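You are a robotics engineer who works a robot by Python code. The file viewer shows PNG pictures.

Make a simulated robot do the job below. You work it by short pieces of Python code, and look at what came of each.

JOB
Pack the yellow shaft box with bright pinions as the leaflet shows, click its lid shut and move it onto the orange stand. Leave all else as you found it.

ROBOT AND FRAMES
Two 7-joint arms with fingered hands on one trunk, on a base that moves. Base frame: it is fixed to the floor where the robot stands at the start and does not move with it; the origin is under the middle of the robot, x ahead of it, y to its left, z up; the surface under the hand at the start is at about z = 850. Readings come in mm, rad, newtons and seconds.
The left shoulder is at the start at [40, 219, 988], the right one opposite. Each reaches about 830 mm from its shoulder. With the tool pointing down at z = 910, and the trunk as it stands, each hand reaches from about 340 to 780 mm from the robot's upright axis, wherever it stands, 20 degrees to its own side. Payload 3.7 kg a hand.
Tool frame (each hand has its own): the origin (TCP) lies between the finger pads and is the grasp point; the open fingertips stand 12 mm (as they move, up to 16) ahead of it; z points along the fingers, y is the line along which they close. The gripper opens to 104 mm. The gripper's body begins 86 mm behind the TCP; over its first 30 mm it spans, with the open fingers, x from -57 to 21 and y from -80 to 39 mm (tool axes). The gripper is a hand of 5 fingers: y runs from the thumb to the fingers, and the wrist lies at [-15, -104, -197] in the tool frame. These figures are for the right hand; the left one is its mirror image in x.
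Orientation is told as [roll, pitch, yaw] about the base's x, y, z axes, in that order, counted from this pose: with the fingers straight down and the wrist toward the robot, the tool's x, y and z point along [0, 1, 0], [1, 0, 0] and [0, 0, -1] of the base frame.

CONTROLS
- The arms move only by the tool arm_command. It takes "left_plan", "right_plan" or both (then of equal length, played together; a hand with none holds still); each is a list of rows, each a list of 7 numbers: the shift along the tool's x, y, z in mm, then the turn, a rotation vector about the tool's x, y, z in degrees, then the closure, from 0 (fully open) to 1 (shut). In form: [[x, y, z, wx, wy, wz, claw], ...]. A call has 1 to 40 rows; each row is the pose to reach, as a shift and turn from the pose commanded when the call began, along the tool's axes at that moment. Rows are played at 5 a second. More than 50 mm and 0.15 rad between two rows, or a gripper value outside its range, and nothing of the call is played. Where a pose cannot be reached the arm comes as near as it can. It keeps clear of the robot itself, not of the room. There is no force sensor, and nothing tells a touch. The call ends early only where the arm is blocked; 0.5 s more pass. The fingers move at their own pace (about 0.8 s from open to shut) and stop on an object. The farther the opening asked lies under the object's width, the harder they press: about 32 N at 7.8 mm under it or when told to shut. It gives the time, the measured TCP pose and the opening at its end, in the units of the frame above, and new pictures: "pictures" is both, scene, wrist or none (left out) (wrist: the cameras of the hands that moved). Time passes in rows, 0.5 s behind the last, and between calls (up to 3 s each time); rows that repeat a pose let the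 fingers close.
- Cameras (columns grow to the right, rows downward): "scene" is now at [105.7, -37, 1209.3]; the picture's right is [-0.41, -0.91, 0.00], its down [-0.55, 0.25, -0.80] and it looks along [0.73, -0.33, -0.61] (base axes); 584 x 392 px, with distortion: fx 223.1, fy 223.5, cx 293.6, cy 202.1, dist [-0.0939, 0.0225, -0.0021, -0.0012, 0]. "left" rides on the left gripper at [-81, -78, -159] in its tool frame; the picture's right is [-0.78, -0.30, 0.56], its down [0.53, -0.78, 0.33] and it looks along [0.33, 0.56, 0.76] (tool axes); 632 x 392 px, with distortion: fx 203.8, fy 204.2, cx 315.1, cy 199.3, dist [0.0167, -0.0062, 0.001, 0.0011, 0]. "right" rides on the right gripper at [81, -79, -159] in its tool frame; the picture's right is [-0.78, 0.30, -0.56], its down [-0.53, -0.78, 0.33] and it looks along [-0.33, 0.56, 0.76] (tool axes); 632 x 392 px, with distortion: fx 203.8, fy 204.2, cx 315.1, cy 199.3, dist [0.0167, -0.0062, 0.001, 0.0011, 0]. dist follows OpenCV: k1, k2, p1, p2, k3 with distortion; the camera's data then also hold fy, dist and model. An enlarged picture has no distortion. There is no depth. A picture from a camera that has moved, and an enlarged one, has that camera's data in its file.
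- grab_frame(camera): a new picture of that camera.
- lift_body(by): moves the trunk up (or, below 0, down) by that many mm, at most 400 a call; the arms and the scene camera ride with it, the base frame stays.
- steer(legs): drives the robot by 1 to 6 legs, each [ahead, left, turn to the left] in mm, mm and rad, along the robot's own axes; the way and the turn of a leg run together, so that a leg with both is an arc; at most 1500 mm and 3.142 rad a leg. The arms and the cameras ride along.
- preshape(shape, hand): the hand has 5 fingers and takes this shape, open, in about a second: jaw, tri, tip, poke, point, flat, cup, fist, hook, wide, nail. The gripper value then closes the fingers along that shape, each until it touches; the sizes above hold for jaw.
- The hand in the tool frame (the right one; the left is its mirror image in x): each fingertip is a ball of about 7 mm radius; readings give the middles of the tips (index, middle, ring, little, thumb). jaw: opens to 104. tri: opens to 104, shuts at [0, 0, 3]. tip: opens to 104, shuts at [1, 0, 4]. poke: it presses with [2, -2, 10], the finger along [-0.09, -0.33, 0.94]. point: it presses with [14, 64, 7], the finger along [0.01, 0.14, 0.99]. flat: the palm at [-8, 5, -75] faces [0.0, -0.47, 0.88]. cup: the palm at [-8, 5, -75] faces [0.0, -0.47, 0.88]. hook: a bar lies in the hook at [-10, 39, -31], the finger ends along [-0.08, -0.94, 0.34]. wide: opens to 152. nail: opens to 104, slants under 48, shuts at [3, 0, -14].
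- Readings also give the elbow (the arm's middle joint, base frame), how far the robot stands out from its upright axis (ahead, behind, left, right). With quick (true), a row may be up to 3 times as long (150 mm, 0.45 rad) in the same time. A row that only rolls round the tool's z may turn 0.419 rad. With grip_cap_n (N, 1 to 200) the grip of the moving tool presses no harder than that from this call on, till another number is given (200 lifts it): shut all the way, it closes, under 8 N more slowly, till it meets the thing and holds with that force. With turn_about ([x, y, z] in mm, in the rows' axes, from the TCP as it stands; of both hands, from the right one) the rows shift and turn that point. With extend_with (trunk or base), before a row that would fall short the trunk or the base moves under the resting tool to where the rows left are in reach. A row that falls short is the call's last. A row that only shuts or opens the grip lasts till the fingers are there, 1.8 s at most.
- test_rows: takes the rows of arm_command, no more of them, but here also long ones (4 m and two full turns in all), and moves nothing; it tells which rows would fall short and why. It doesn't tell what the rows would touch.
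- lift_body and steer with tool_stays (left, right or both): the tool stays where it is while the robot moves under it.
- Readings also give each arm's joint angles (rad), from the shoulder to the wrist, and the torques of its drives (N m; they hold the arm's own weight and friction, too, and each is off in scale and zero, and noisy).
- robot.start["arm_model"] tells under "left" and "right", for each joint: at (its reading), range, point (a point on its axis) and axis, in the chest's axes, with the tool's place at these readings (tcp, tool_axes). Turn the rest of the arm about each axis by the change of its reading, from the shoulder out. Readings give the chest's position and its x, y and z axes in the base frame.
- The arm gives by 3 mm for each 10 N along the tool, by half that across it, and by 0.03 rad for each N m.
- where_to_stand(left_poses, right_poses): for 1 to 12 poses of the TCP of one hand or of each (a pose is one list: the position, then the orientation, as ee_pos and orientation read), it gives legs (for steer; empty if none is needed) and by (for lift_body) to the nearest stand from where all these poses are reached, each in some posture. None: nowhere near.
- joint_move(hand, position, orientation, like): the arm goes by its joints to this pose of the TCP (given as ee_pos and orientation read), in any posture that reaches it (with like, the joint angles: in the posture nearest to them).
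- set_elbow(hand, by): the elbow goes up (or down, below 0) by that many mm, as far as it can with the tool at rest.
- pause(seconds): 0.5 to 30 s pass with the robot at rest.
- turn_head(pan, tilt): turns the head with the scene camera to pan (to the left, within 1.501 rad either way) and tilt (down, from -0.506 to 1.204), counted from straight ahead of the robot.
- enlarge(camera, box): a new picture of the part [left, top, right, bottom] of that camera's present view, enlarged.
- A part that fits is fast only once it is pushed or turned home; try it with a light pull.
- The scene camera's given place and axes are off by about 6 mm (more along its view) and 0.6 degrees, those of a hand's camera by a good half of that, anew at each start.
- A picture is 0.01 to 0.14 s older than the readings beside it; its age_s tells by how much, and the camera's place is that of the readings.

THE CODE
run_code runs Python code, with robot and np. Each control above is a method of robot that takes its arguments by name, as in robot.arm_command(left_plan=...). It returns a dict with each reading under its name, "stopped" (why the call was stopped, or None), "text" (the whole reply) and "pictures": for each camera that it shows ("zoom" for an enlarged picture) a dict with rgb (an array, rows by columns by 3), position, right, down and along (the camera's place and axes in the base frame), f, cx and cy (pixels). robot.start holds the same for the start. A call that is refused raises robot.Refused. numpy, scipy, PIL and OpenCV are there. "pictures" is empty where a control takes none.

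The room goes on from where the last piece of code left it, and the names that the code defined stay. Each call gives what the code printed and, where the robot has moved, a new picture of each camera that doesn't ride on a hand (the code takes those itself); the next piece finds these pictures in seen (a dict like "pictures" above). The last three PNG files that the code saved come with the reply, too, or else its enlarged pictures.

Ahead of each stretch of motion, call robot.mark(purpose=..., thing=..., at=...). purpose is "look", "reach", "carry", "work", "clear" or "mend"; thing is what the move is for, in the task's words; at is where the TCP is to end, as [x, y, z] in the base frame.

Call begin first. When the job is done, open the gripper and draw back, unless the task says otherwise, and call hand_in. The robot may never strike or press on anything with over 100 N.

Request:
begin()

```text
The code runs in /workdir/runs/start0.
time_s: 0.0
left_ee_pos: [508.0, 239.8, 1096.0]
left_orientation: [-0.001, 0.002, -0.002]
left_grip_width: 103.7
left_shape: jaw
left_fingertips: [[-6.0, 58.0, 2.7], [10.6, 58.4, 3.5], [28.2, 60.2, -0.3], [43.3, 57.4, -19.0], [-0.4, -59.3, 2.0]]
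left_joint angles: [1.81, 0.648, -0.819, 1.496, 1.176, -2.012, 0.634]
left_joint torques: [17.51, -0.16, 4.67, 0.63, -0.6, 0.49, 0.01]
left_elbow: [290.8, 399.8, 1063.2]
right_ee_pos: [505.0, -125.2, 1001.7]
right_orientation: [0.001, 0.001, 0.001]
right_grip_width: 103.5
right_shape: jaw
right_fingertips: [[6.0, 57.7, 3.0], [-11.4, 58.4, 4.5], [-27.9, 58.6, 0.2], [-42.8, 56.8, -18.7], [-0.9, -59.5, 1.9]]
right_joint angles: [1.759, 0.572, -1.101, 1.742, -1.923, 1.826, -2.108]
right_joint torques: [16.65, 0.45, 6.12, -0.55, -0.8, -0.51, -0.13]
right_elbow: [310.3, -378.0, 1048.4]
trunk travel left (down, up): [-225.0, 246.0]
robot x, y, heading: [2.5, 1.3, -0.002]
stands out: [584.0, 427.0, 479.0, 450.0]
chest position: [2.2, 0.1, 987.6]
chest axes: [[1.0, 0.0, -0.0019], [0.0, 1.0, -0.0004], [0.0019, 0.0004, 1.0]]
head pan, tilt: [-0.422, 0.649]
at 0 s; pictures: scene
```

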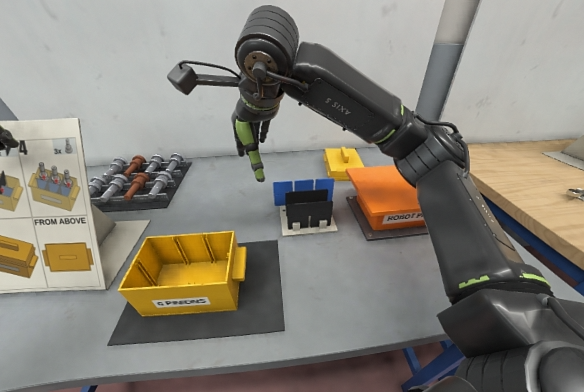

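```python
import numpy as np, cv2
from PIL import Image
print(robot.start.keys())
print({k:v for k,v in robot.start['pictures']['scene'].items() if k!='rgb'})
r=robot.enlarge(camera='scene',box=[0,100,150,300])
print({k:v for k,v in r['pictures']['zoom'].items() if k!='rgb'}, r['pictures']['zoom']['rgb'].shape)
r=robot.enlarge(camera='scene',box=[90,200,290,340])
r=robot.enlarge(camera='scene',box=[260,130,440,250])
```

```text
dict_keys(['stopped', 'text', 'time_s', 'left_ee_pos', 'left_orientation', 'left_grip_width', 'left_shape', 'left_fingertips', 'left_joint angles', 'left_joint torques', 'left_elbow', 'right_ee_pos', 'right_orientation', 'right_grip_width', 'right_shape', 'right_fingertips', 'right_joint angles', 'right_joint torques', 'right_elbow', 'trunk travel left (down, up)', 'robot x, y, heading', 'stands out', 'chest position', 'chest axes', 'head pan, tilt', 'pictures', 'arm_model'])
{'position': array([ 105.7,  -37. , 1209.3]), 'right': array([-0.4092, -0.9124,  0.0011]), 'down': array([-0.5531,  0.2471, -0.7957]), 'along': array([ 0.7257, -0.3262, -0.6058]), 'f': 223.1, 'cx': 293.6, 'cy': 202.1, 'fy': 223.5, 'dist': array([-0.0939,  0.0225, -0.0021, -0.0012,  0.    ]), 'model': 'radial', 'age_s': 0.04}
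{'position': array([ 105.7,  -37. , 1209.3]), 'right': array([-0.4092, -0.9124,  0.0011]), 'down': array([-0.5531,  0.2471, -0.7957]), 'along': array([ 0.7257, -0.3262, -0.6058]), 'f': 396.8, 'cx': 591.9, 'cy': 197.2, 'age_s': 0.04} (391, 584, 3)
at 0 s; pictures: 002_zoom.png, 003_zoom.png, 004_zoom.png
```

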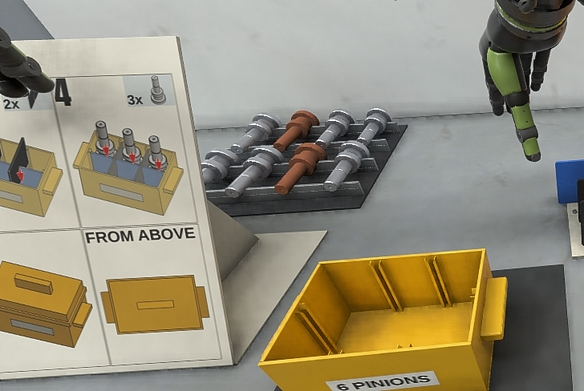

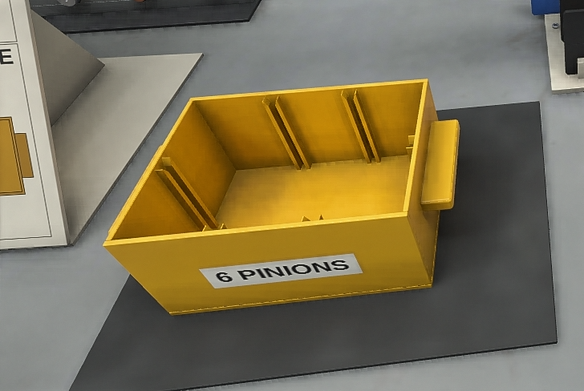

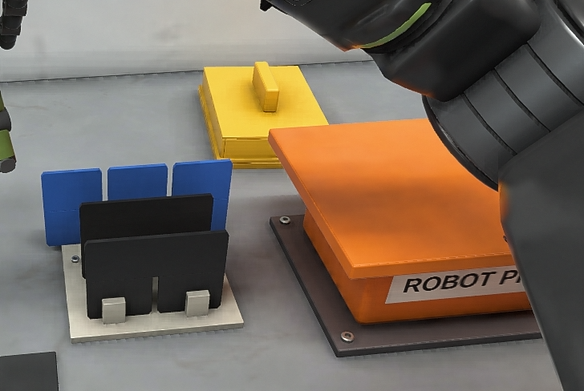

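```python
S0=robot.start['pictures']['scene']
robot.mark(purpose='look',thing='leaflet',at=[508,240,1096])
r=robot.turn_head(pan=0.35,tilt=0.6)
S1=r['pictures']['scene']
print(r['text'])
print({k:v for k,v in S1.items() if k!='rgb'})
```

```text
time_s: 1.5
left_ee_pos: [507.8, 239.7, 1095.9]
left_orientation: [-0.001, 0.002, -0.002]
left_grip_width: 103.7
left_shape: jaw
left_fingertips: [[-6.0, 58.0, 2.7], [10.6, 58.4, 3.5], [28.2, 60.2, -0.3], [43.3, 57.4, -19.0], [-0.4, -59.3, 2.0]]
left_joint angles: [1.81, 0.648, -0.819, 1.496, 1.176, -2.012, 0.635]
left_joint torques: [17.78, 0.22, 4.64, 0.71, -0.55, 0.51, 0.03]
left_elbow: [290.8, 399.8, 1063.2]
right_ee_pos: [504.7, -125.3, 1001.7]
right_orientation: [0.001, 0.001, 0.001]
right_grip_width: 103.5
right_shape: jaw
right_fingertips: [[6.0, 57.7, 3.0], [-11.4, 58.4, 4.5], [-27.9, 58.6, 0.2], [-42.8, 56.8, -18.7], [-0.9, -59.5, 1.9]]
right_joint angles: [1.759, 0.572, -1.101, 1.742, -1.922, 1.827, -2.108]
right_joint torques: [16.65, 0.31, 6.5, -0.29, -0.74, -0.41, -0.15]
right_elbow: [310.3, -378.0, 1048.4]
trunk travel left (down, up): [-225.0, 246.0]
robot x, y, heading: [2.5, 1.3, -0.002]
stands out: [583.0, 427.0, 479.0, 450.0]
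chest position: [2.2, 0.1, 987.6]
chest axes: [[1.0, 0.0, -0.0018], [0.0, 1.0, -0.0004], [0.0018, 0.0004, 1.0]]
head pan, tilt: [0.349, 0.599]
{'position': array([ 109.8,   32.4, 1213.9]), 'right': array([ 3.423e-01, -9.396e-01, -3.000e-04]), 'down': array([-0.5314, -0.1934, -0.8247]), 'along': array([ 0.7748,  0.2825, -0.5655]), 'f': 223.1, 'cx': 293.6, 'cy': 202.1, 'fy': 223.5, 'dist': array([-0.0939,  0.0225, -0.0021, -0.0012,  0.    ]), 'model': 'radial', 'age_s': 0.044}
at 2 s; pictures: scene
```

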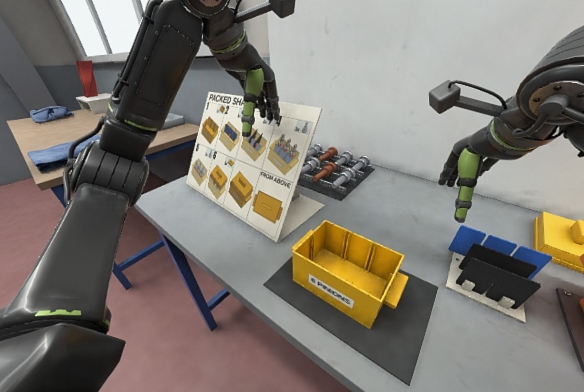

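```python
r=robot.enlarge(camera='scene',box=[175,80,335,245])
r=robot.grab_frame(camera='left'); L0=r['pictures']['left']
Image.fromarray(L0['rgb']).resize((1264,784),Image.LANCZOS).save('L0.png')
r=robot.grab_frame(camera='right'); R0=r['pictures']['right']
Image.fromarray(R0['rgb']).resize((1264,784),Image.LANCZOS).save('R0.png')
r=robot.enlarge(camera='scene',box=[175,85,335,245])
Image.fromarray(r['pictures']['zoom']['rgb']).resize((1168,782),Image.LANCZOS).save('z.png')
```

```text
at 2 s; pictures: L0.png, R0.png, z.png
```

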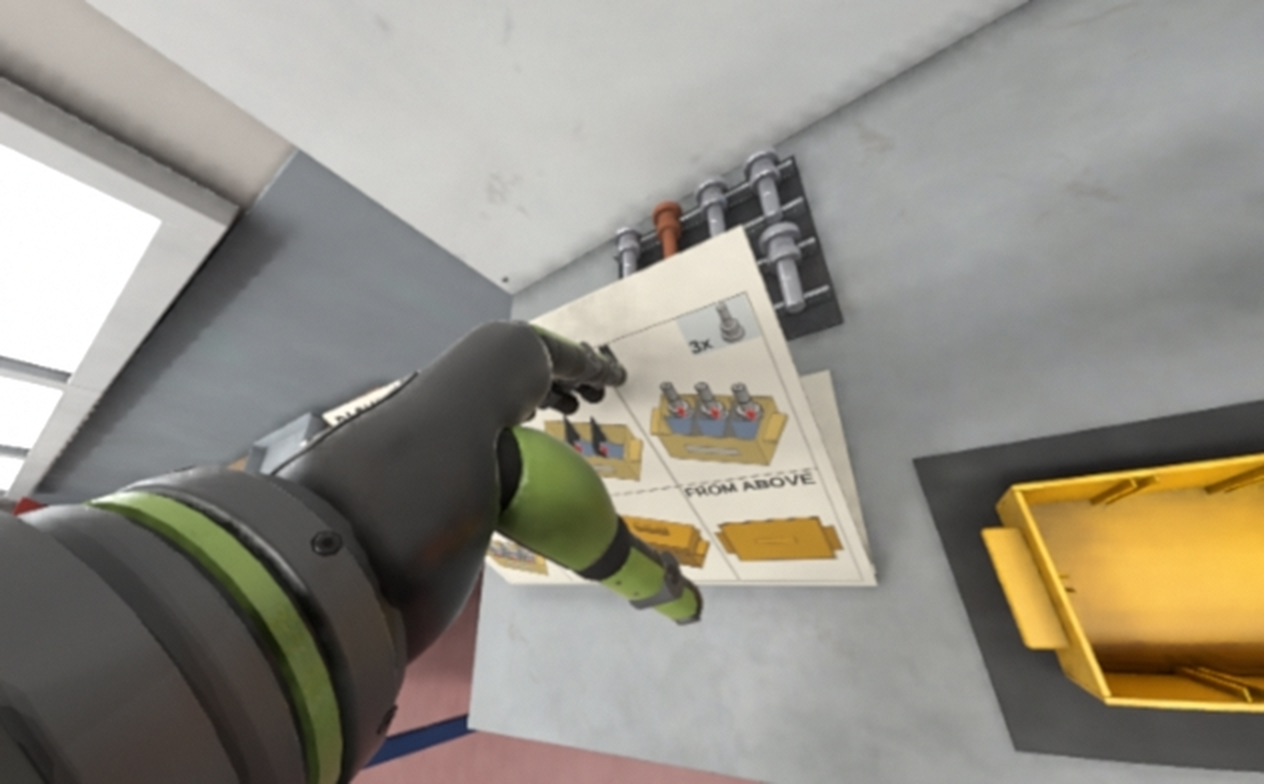

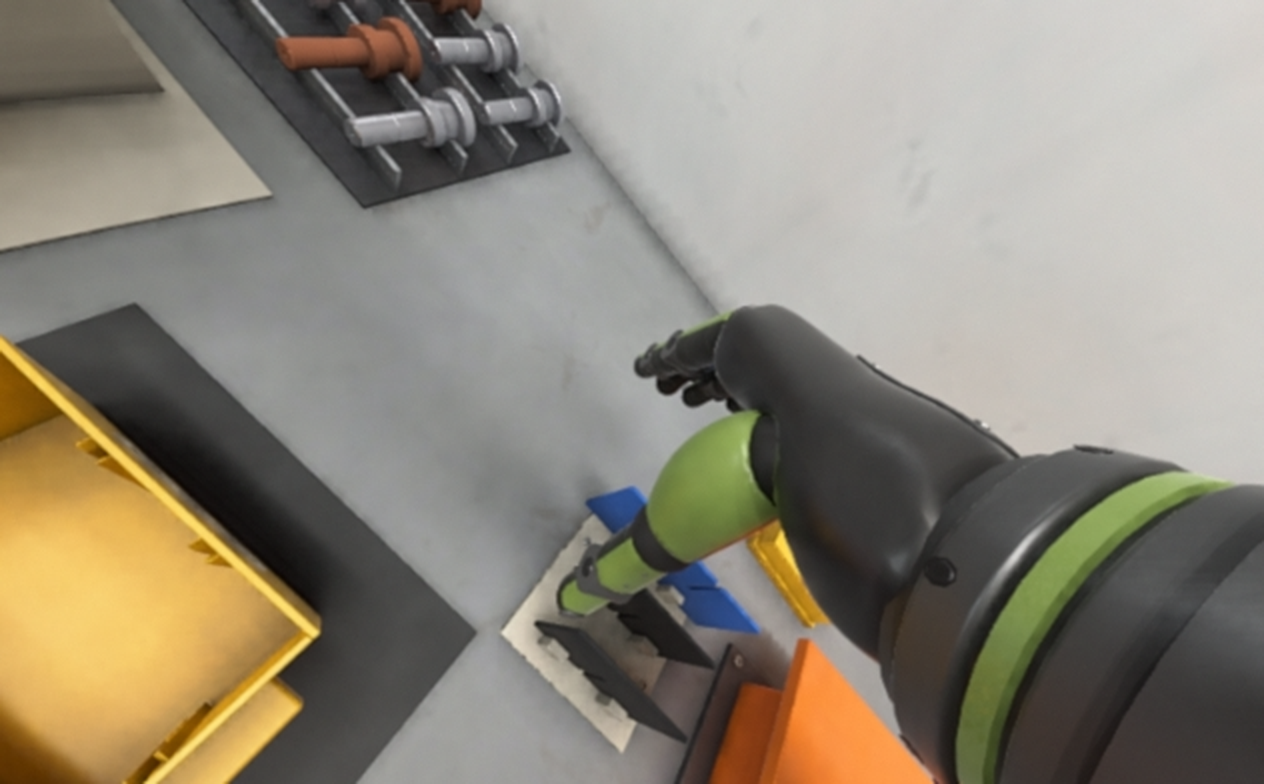

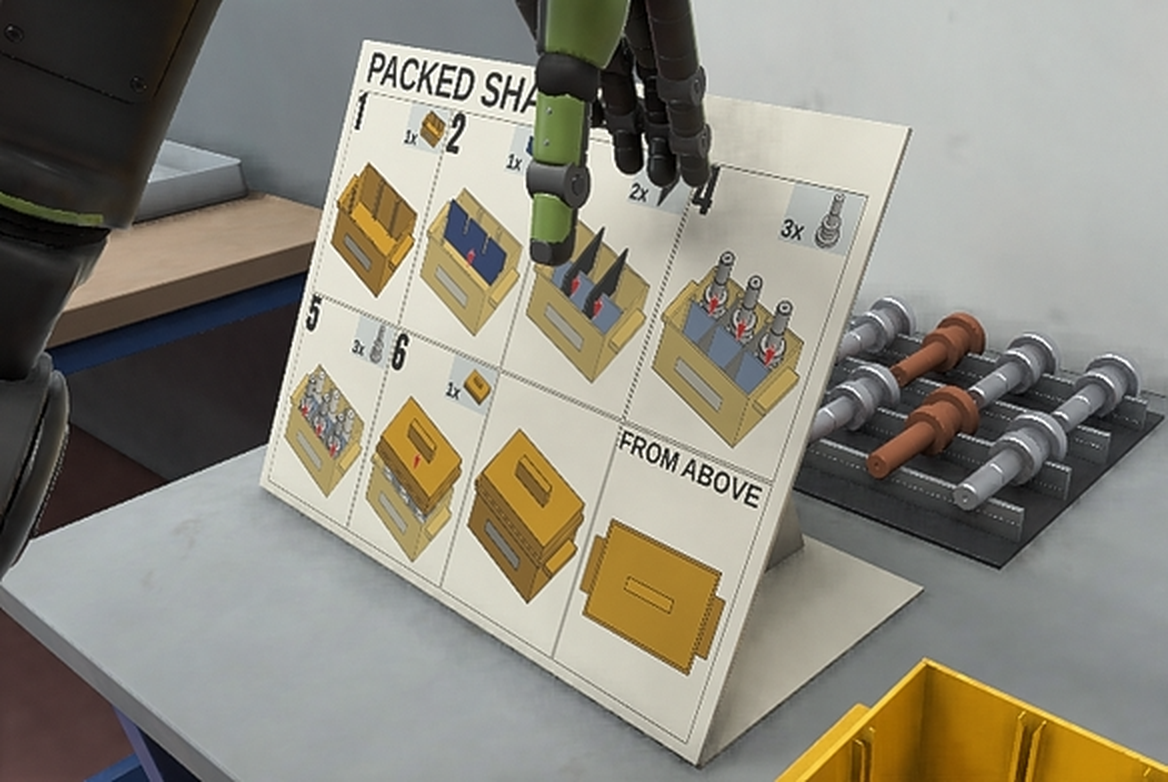

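```python
def zoom(cam,box,name=None,s=2):
    r=robot.enlarge(camera=cam,box=[int(b) for b in box]); p=r['pictures']['zoom']
    if name:
        im=Image.fromarray(p['rgb']); im.resize((im.width*s,im.height*s),Image.LANCZOS).save(name)
    return p
zoom('scene',[195,105,255,160],'a.png');zoom('scene',[235,115,315,180],'b.png');zoom('scene',[185,145,250,210],'c.png')
```

```text
at 2 s; pictures: a.png, b.png, c.png
```

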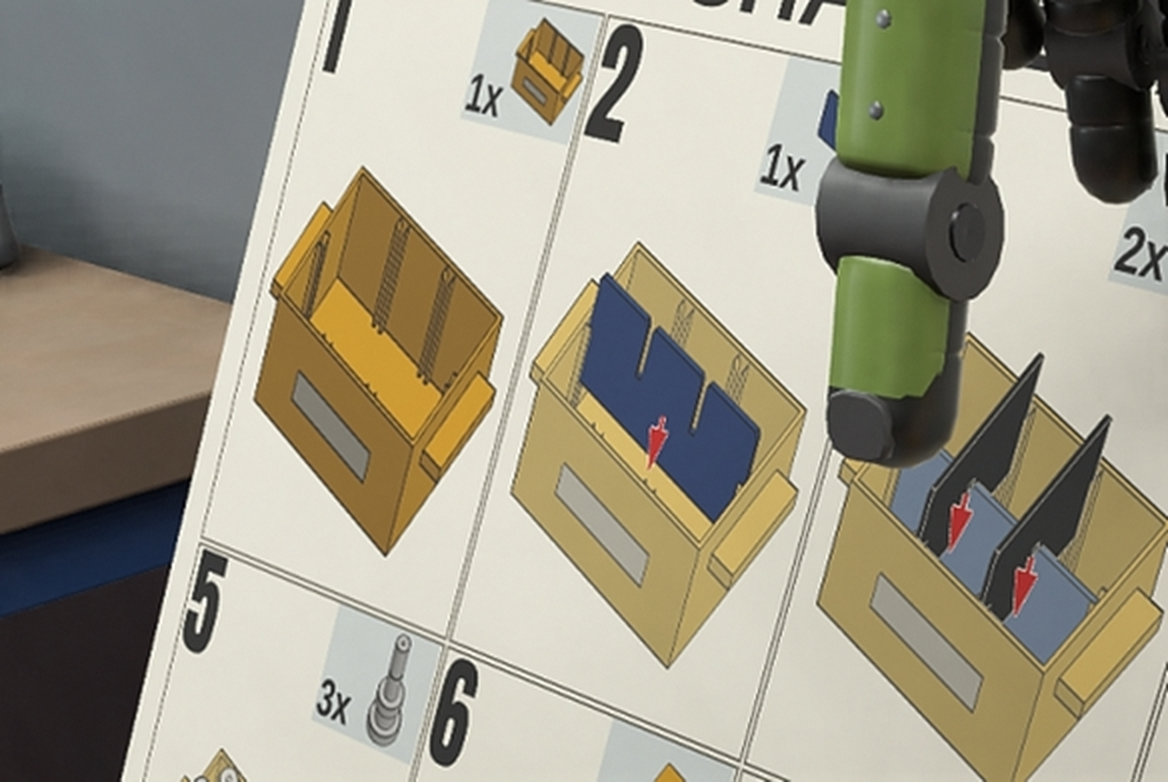

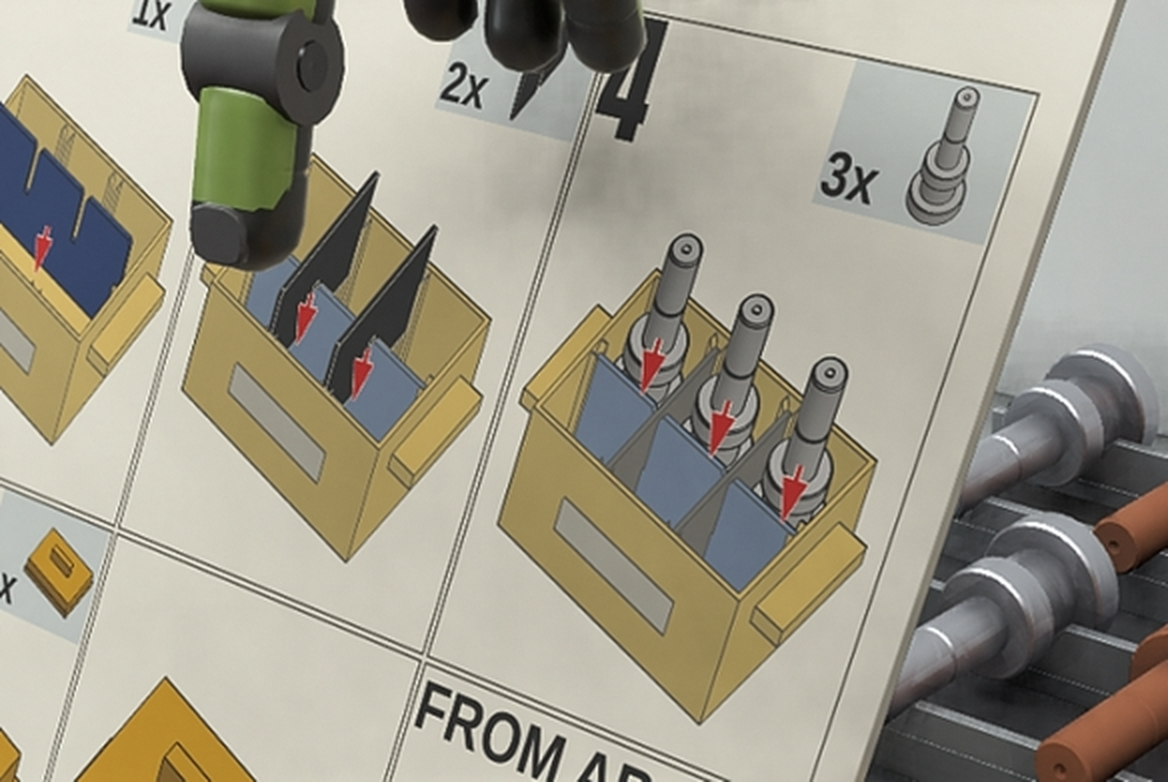

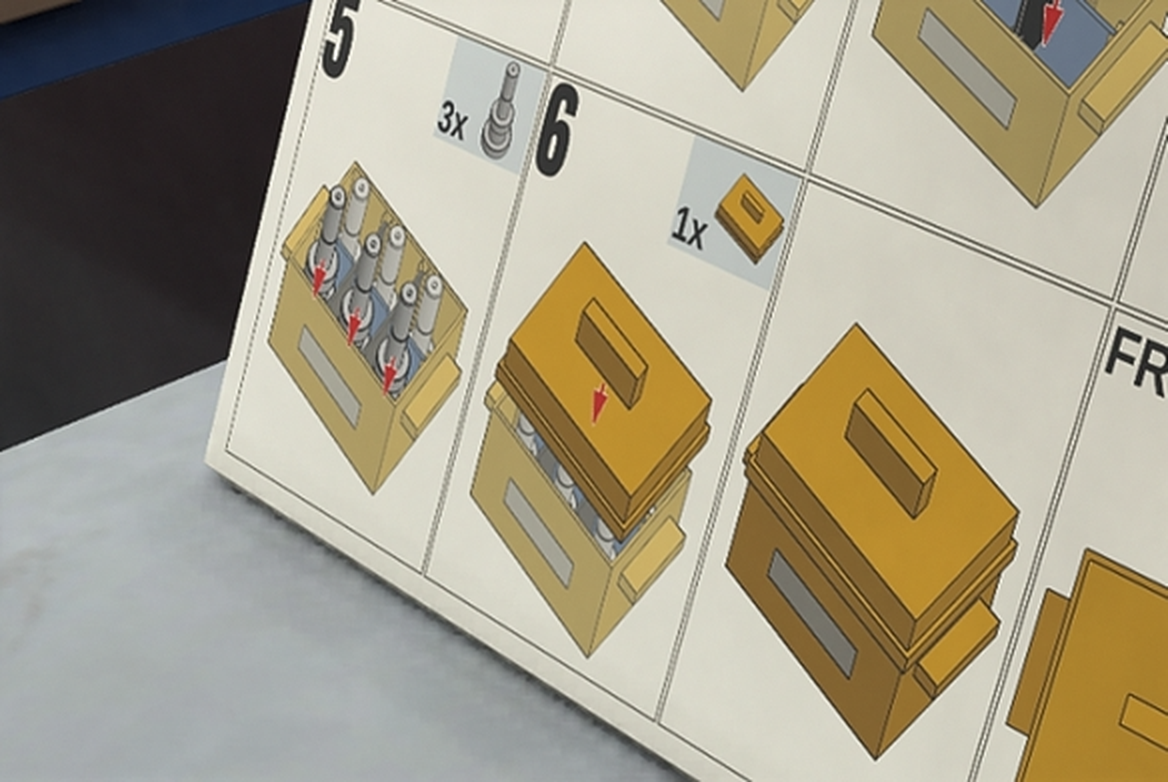

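```python
def ray(p,uv,s=1):
    u,v=uv
    if s!=1: u=(u+0.5)/s-0.5; v=(v+0.5)/s-0.5
    if 'dist' in p:
        K=np.array([[p['f'],0,p['cx']],[0,p['fy'],p['cy']],[0,0,1.]])
        x,y=cv2.undistortPointsIter(np.array([[[u,v]]],float),K,np.array(p['dist'],float),None,None,(3,100,1e-9))[0,0]
    else: x=(u-p['cx'])/p['f']; y=(v-p['cy'])/p['f']
    d=x*np.array(p['right'])+y*np.array(p['down'])+np.array(p['along'])
    return np.array(p['position'],float), d/np.linalg.norm(d)
def onz(p,uv,z,s=1):
    o,d=ray(p,uv,s); return o+d*(z-o[2])/d[2]
def tri(obs):
    A=np.zeros((3,3));b=np.zeros(3);rs=[ray(*o) for o in obs]
    for o,d in rs:
        M=np.eye(3)-np.outer(d,d);A+=M;b+=M@o
    X=np.linalg.solve(A,b)
    return X,[round(float(np.linalg.norm(np.cross(X-o,d))),1) for o,d in rs]
def proj(p,X,s=1):
    X=np.atleast_2d(np.array(X,float))-np.array(p['position'])
    x=X@np.array(p['right']);y=X@np.array(p['down']);z=X@np.array(p['along'])
    x=x/z;y=y/z
    if 'dist' in p:
        k1,k2,p1,p2,k3=p['dist'];r2=x*x+y*y;g=1+k1*r2+k2*r2**2+k3*r2**3
        xd=x*g+2*p1*x*y+p2*(r2+2*x*x);yd=y*g+p1*(r2+2*y*y)+2*p2*x*y
        uv=np.c_[xd*p['f']+p['cx'],yd*p['fy']+p['cy']]
    else: uv=np.c_[x*p['f']+p['cx'],y*p['f']+p['cy']]
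    return (uv+0.5)*s-0.5
np.set_printoptions(precision=1,suppress=True,linewidth=150)
Zb1=zoom('scene',[280,210,420,335],'a.png')
ZbR=zoom('right',[0,140,250,392],'b.png')
ZbL=zoom('left',[450,190,632,392],'c.png')
```

```text
at 2 s; pictures: a.png, b.png, c.png
```

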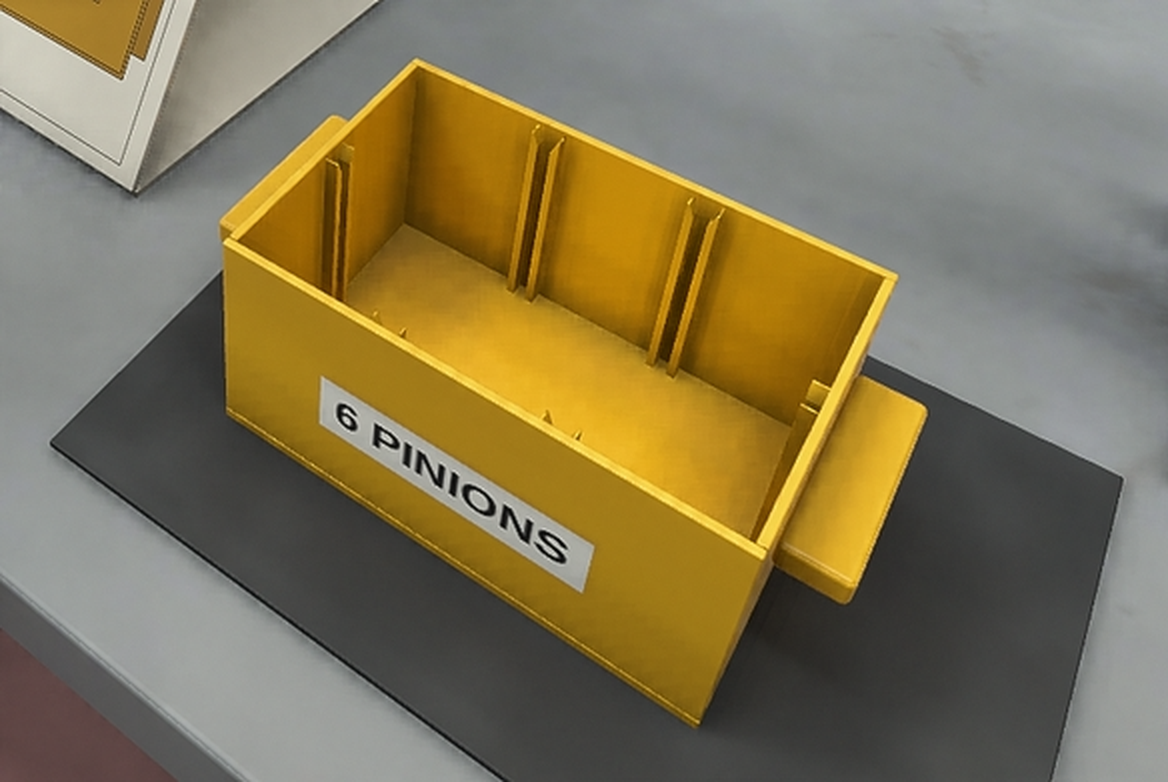

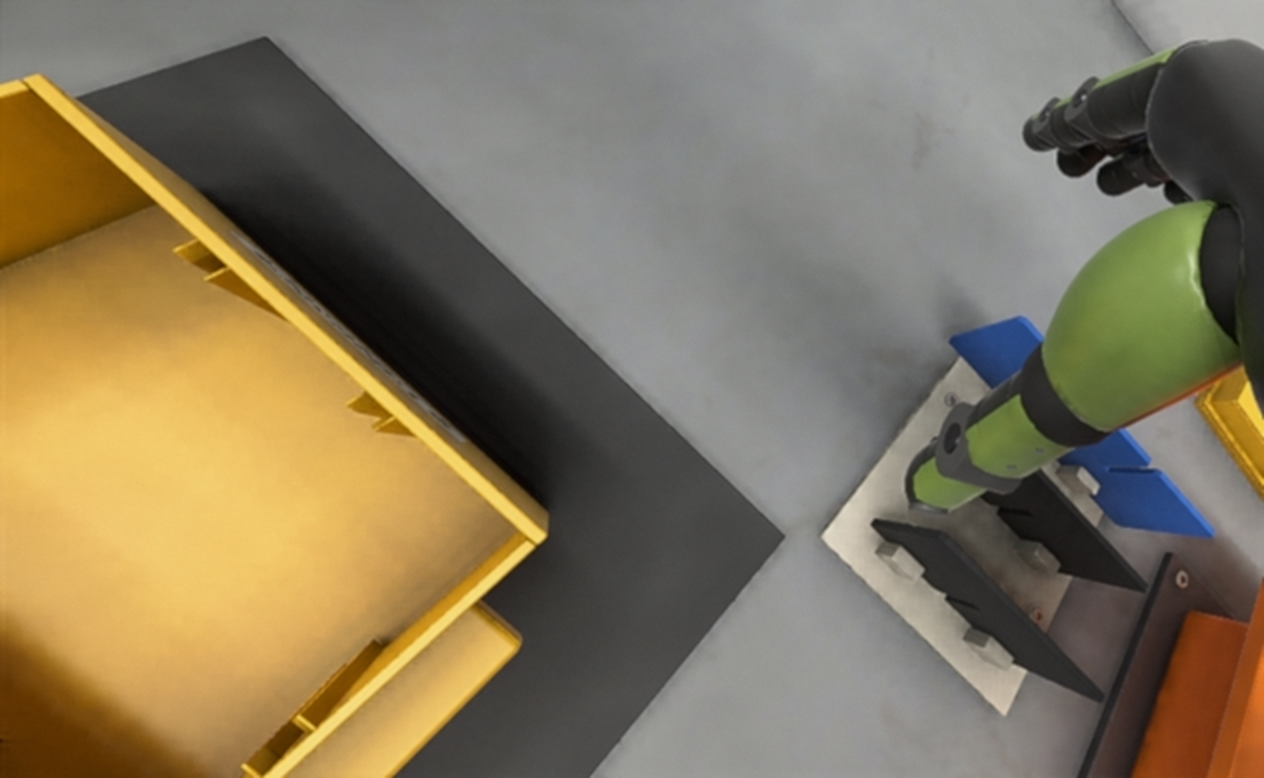

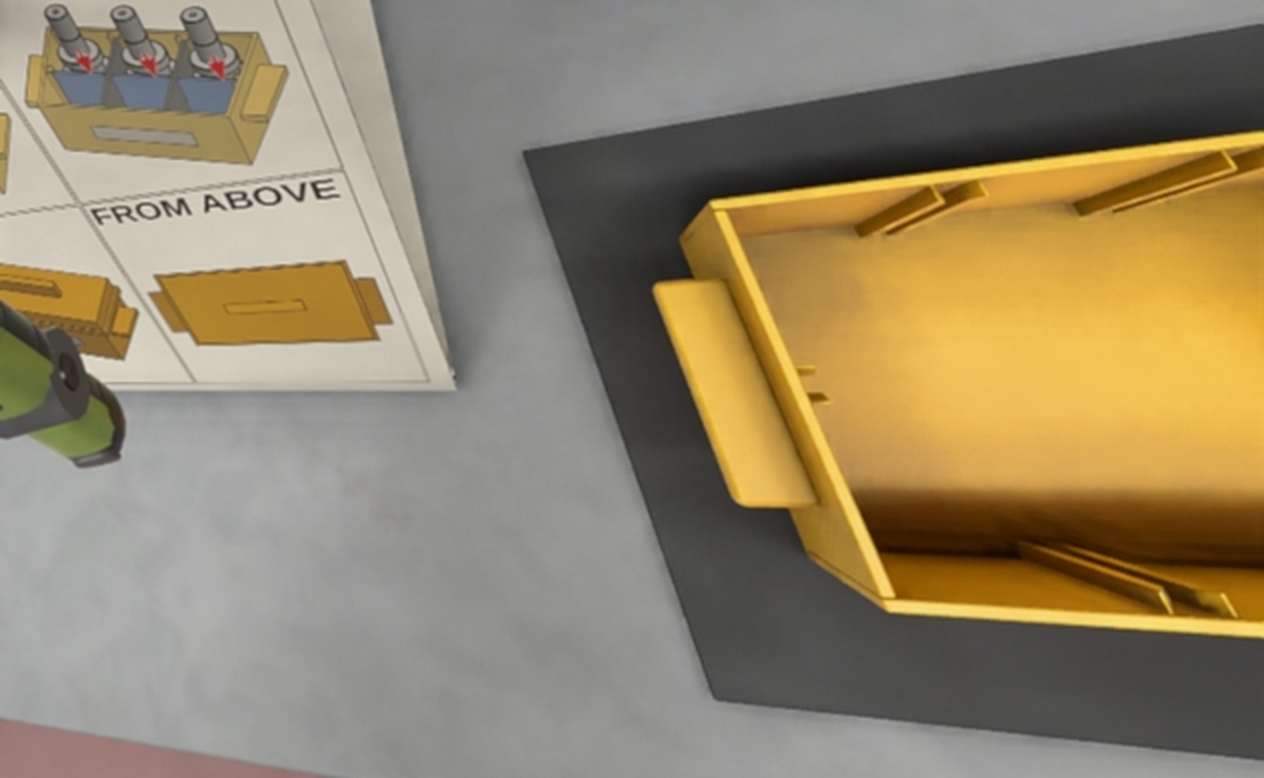

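```python
print('BL',tri([(Zb1,(416,59),2),(ZbR,(38,74),2),(ZbL,(711,200),2)]))
print('BL hands',tri([(ZbR,(38,74),2),(ZbL,(711,200),2)]))
print('BR',tri([(Zb1,(897,274),2),(ZbR,(546,541),2)]))
print('FL',tri([(Zb1,(223,241),2),(ZbL,(888,612),2)]))
print('FLb',tri([(Zb1,(226,413),2),(ZbL,(808,555),2)]))
print('matFL',tri([(Zb1,(50,443),2),(ZbL,(716,699),2)]))
print('matBL',tri([(ZbR,(266,37),2),(ZbL,(523,152),2)]))
print('matBR',tri([(Zb1,(1124,479),2),(ZbR,(785,537),2)]))
for uv in [(416,59),(897,274),(223,241),(764,560)]: print(onz(Zb1,uv,925,2))
for uv in [(226,413),(699,727)]: print(onz(Zb1,uv,852,2))
Zd1=zoom('scene',[435,215,565,330],'a.png')
ZdR=zoom('right',[235,230,395,392],'b.png')
Zp1=zoom('scene',[290,135,385,205],'c.png')
```

```text
BL (array([457.2,  94. , 934.5]), [2.7, 3.0, 1.4])
BL hands (array([457.2,  95. , 937.4]), [1.6, 1.6])
BR (array([407.4, -54.7, 935.4]), [2.1, 2.1])
FL (array([358. , 126. , 930.9]), [0.7, 0.7])
FLb (array([358.4, 125.7, 850.6]), [1.0, 1.0])
matFL (array([329.9, 175. , 848.9]), [0.7, 0.7])
matBL (array([509.2, 119. , 857.7]), [2.5, 2.5])
matBR (array([ 426.9, -139.2,  855.9]), [3.6, 3.6])
[466.9  93.4 925. ]
[418.1 -60.  925. ]
[363.5 127.4 925. ]
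[313.1 -26.1 925. ]
[357.8 124.5 852. ]
[309.7 -26.  852. ]
at 2 s; pictures: a.png, b.png, c.png
```

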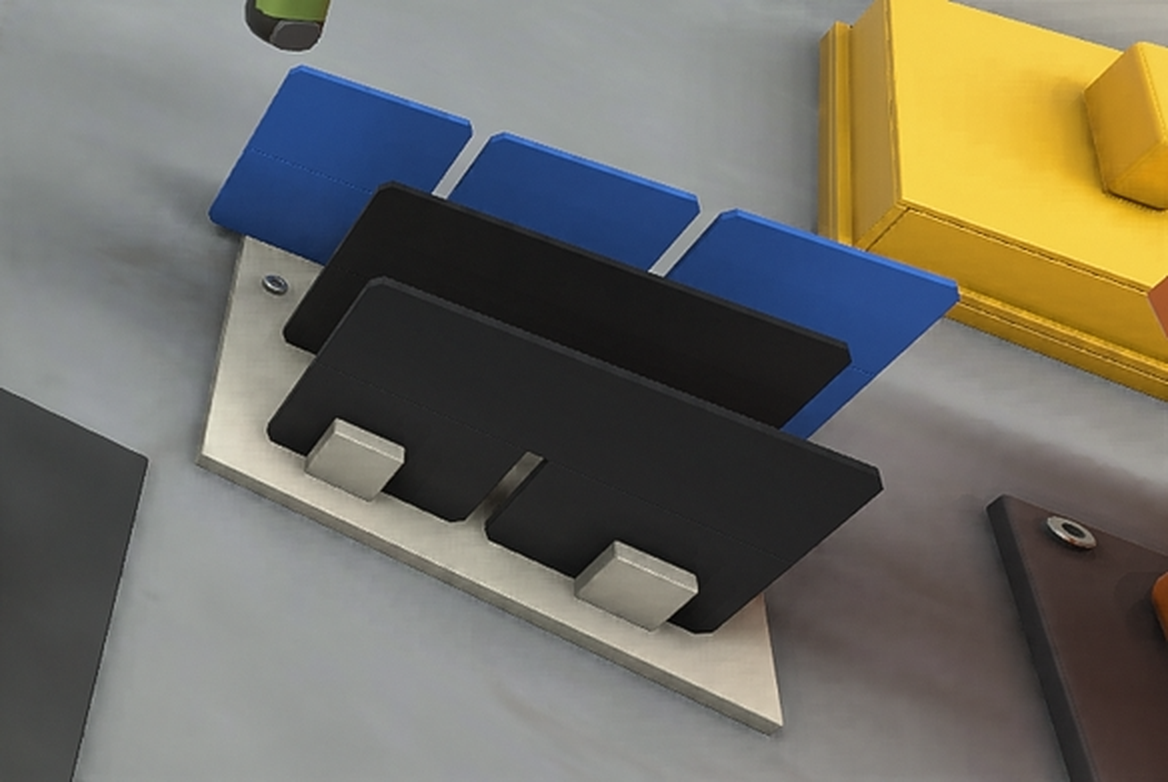

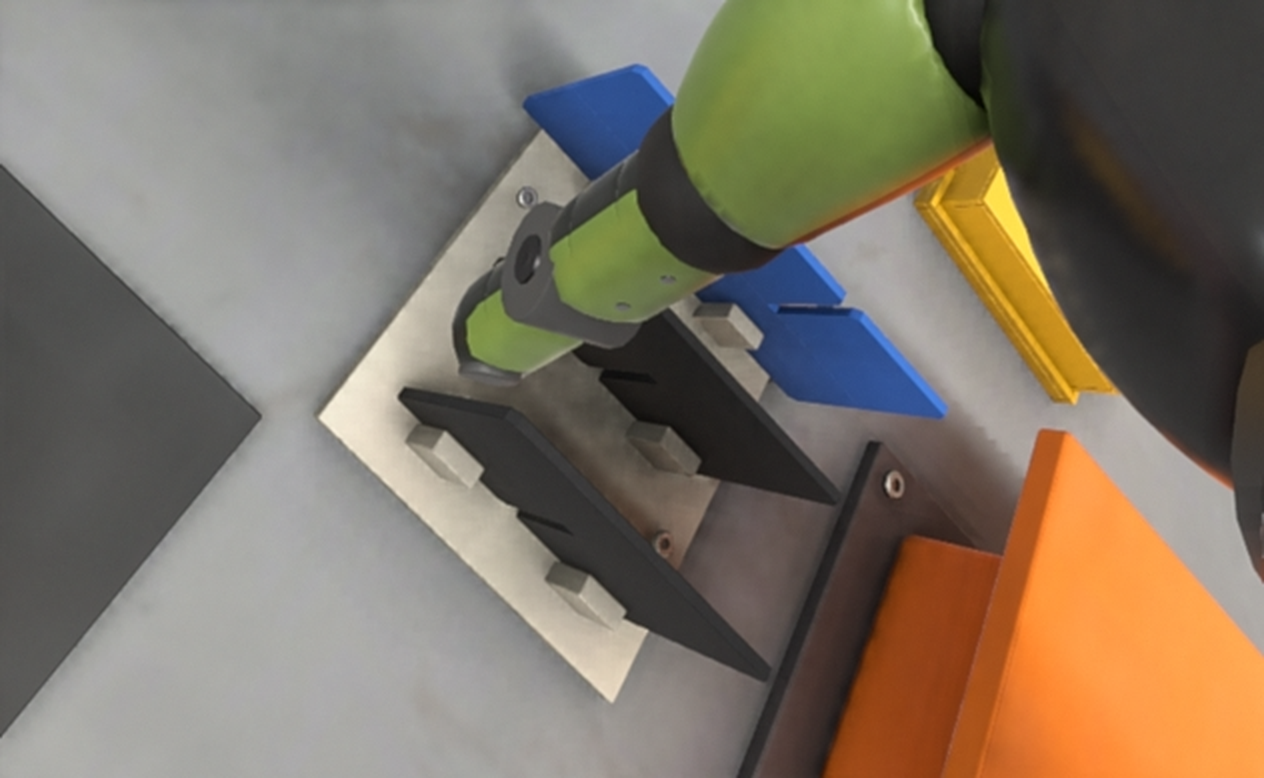

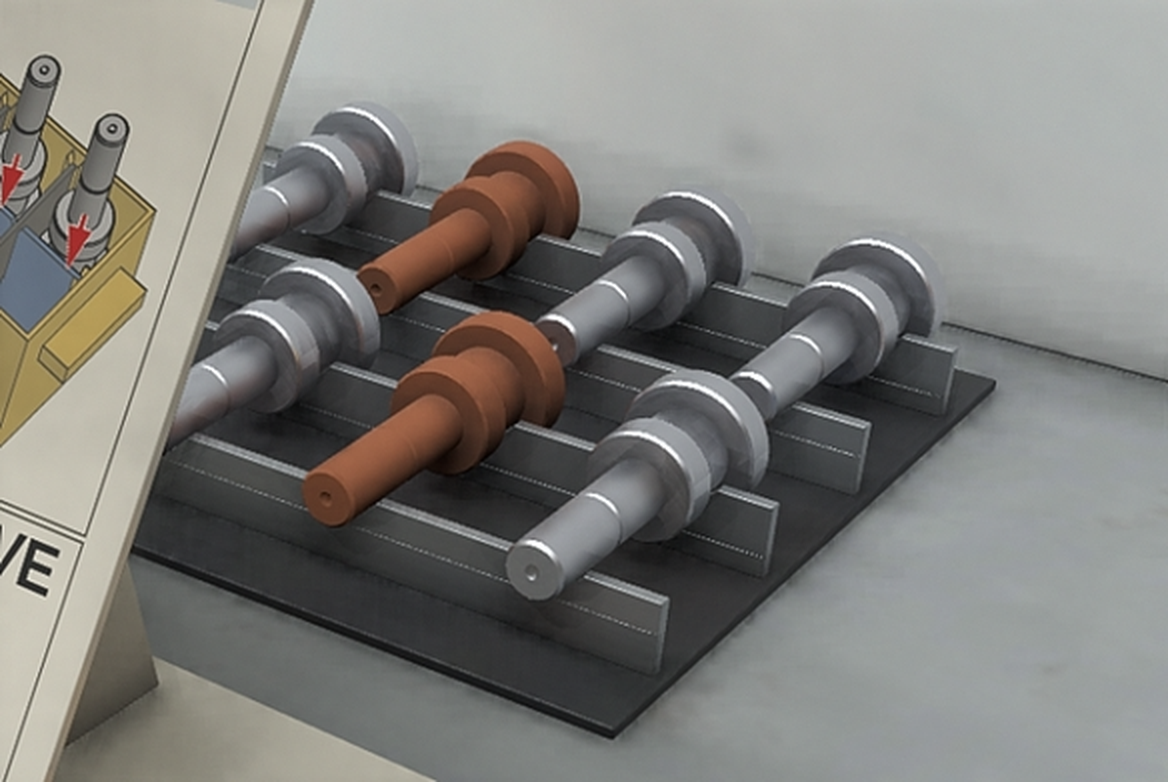

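```python
ZpR=zoom('right',[90,0,300,115],'a.png')
ZpL=zoom('left',[290,60,440,180],'b.png')
print('blue TL',tri([(Zd1,(297,66),2),(ZdR,(642,65),2)]))
print('blue TR',tri([(Zd1,(959,293),2),(ZdR,(946,413),2)]))
print('blue BL',tri([(Zd1,(209,218),2),(ZdR,(524,104),2)]))
print('blk1 TL',tri([(Zd1,(376,281),2),(ZdR,(512,412),2)]))
print('blk1 TR',tri([(Zd1,(882,479),2),(ZdR,(769,675),2)]))
print('blk1 BL',tri([(Zd1,(268,436),2),(ZdR,(400,397),2)]))
print('blk2 TR',tri([(Zd1,(850,353),2),(ZdR,(838,499),2)]))
print('plate FL',tri([(Zd1,(200,456),2),(ZdR,(320,415),2)]))
print('plate FR',tri([(Zd1,(781,724),2),(ZdR,(613,700),2)]))
print('screw',tri([(Zd1,(275,284),2),(ZdR,(526,197),2)]))
print('screw2',tri([(Zd1,(1071,531),2),(ZdR,(894,484),2)]))
Zl1=zoom('scene',[515,195,584,290],'c.png')
```

```text
blue TL (array([ 536. , -174.4,  930. ]), [3.0, 3.0])
blue TR (array([ 490.7, -315.2,  927.3]), [3.8, 3.8])
blue BL (array([ 533.5, -173.5,  862.9]), [3.0, 3.0])
blk1 TL (array([ 445.2, -172.4,  926.6]), [3.3, 3.3])
blk1 TR (array([ 414.9, -263.7,  927. ]), [3.4, 3.4])
blk1 BL (array([ 443. , -171.7,  860.9]), [3.1, 3.1])
blk2 TR (array([ 456.8, -277. ,  927.3]), [3.6, 3.6])
plate FL (array([ 432.1, -153.3,  857.2]), [3.1, 3.1])
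plate FR (array([ 393.6, -270.3,  859. ]), [3.9, 3.9])
screw (array([ 507. , -186.5,  863.2]), [3.6, 3.6])
screw2 (array([ 476.5, -364.3,  866. ]), [5.0, 5.0])
at 2 s; pictures: a.png, b.png, c.png
```

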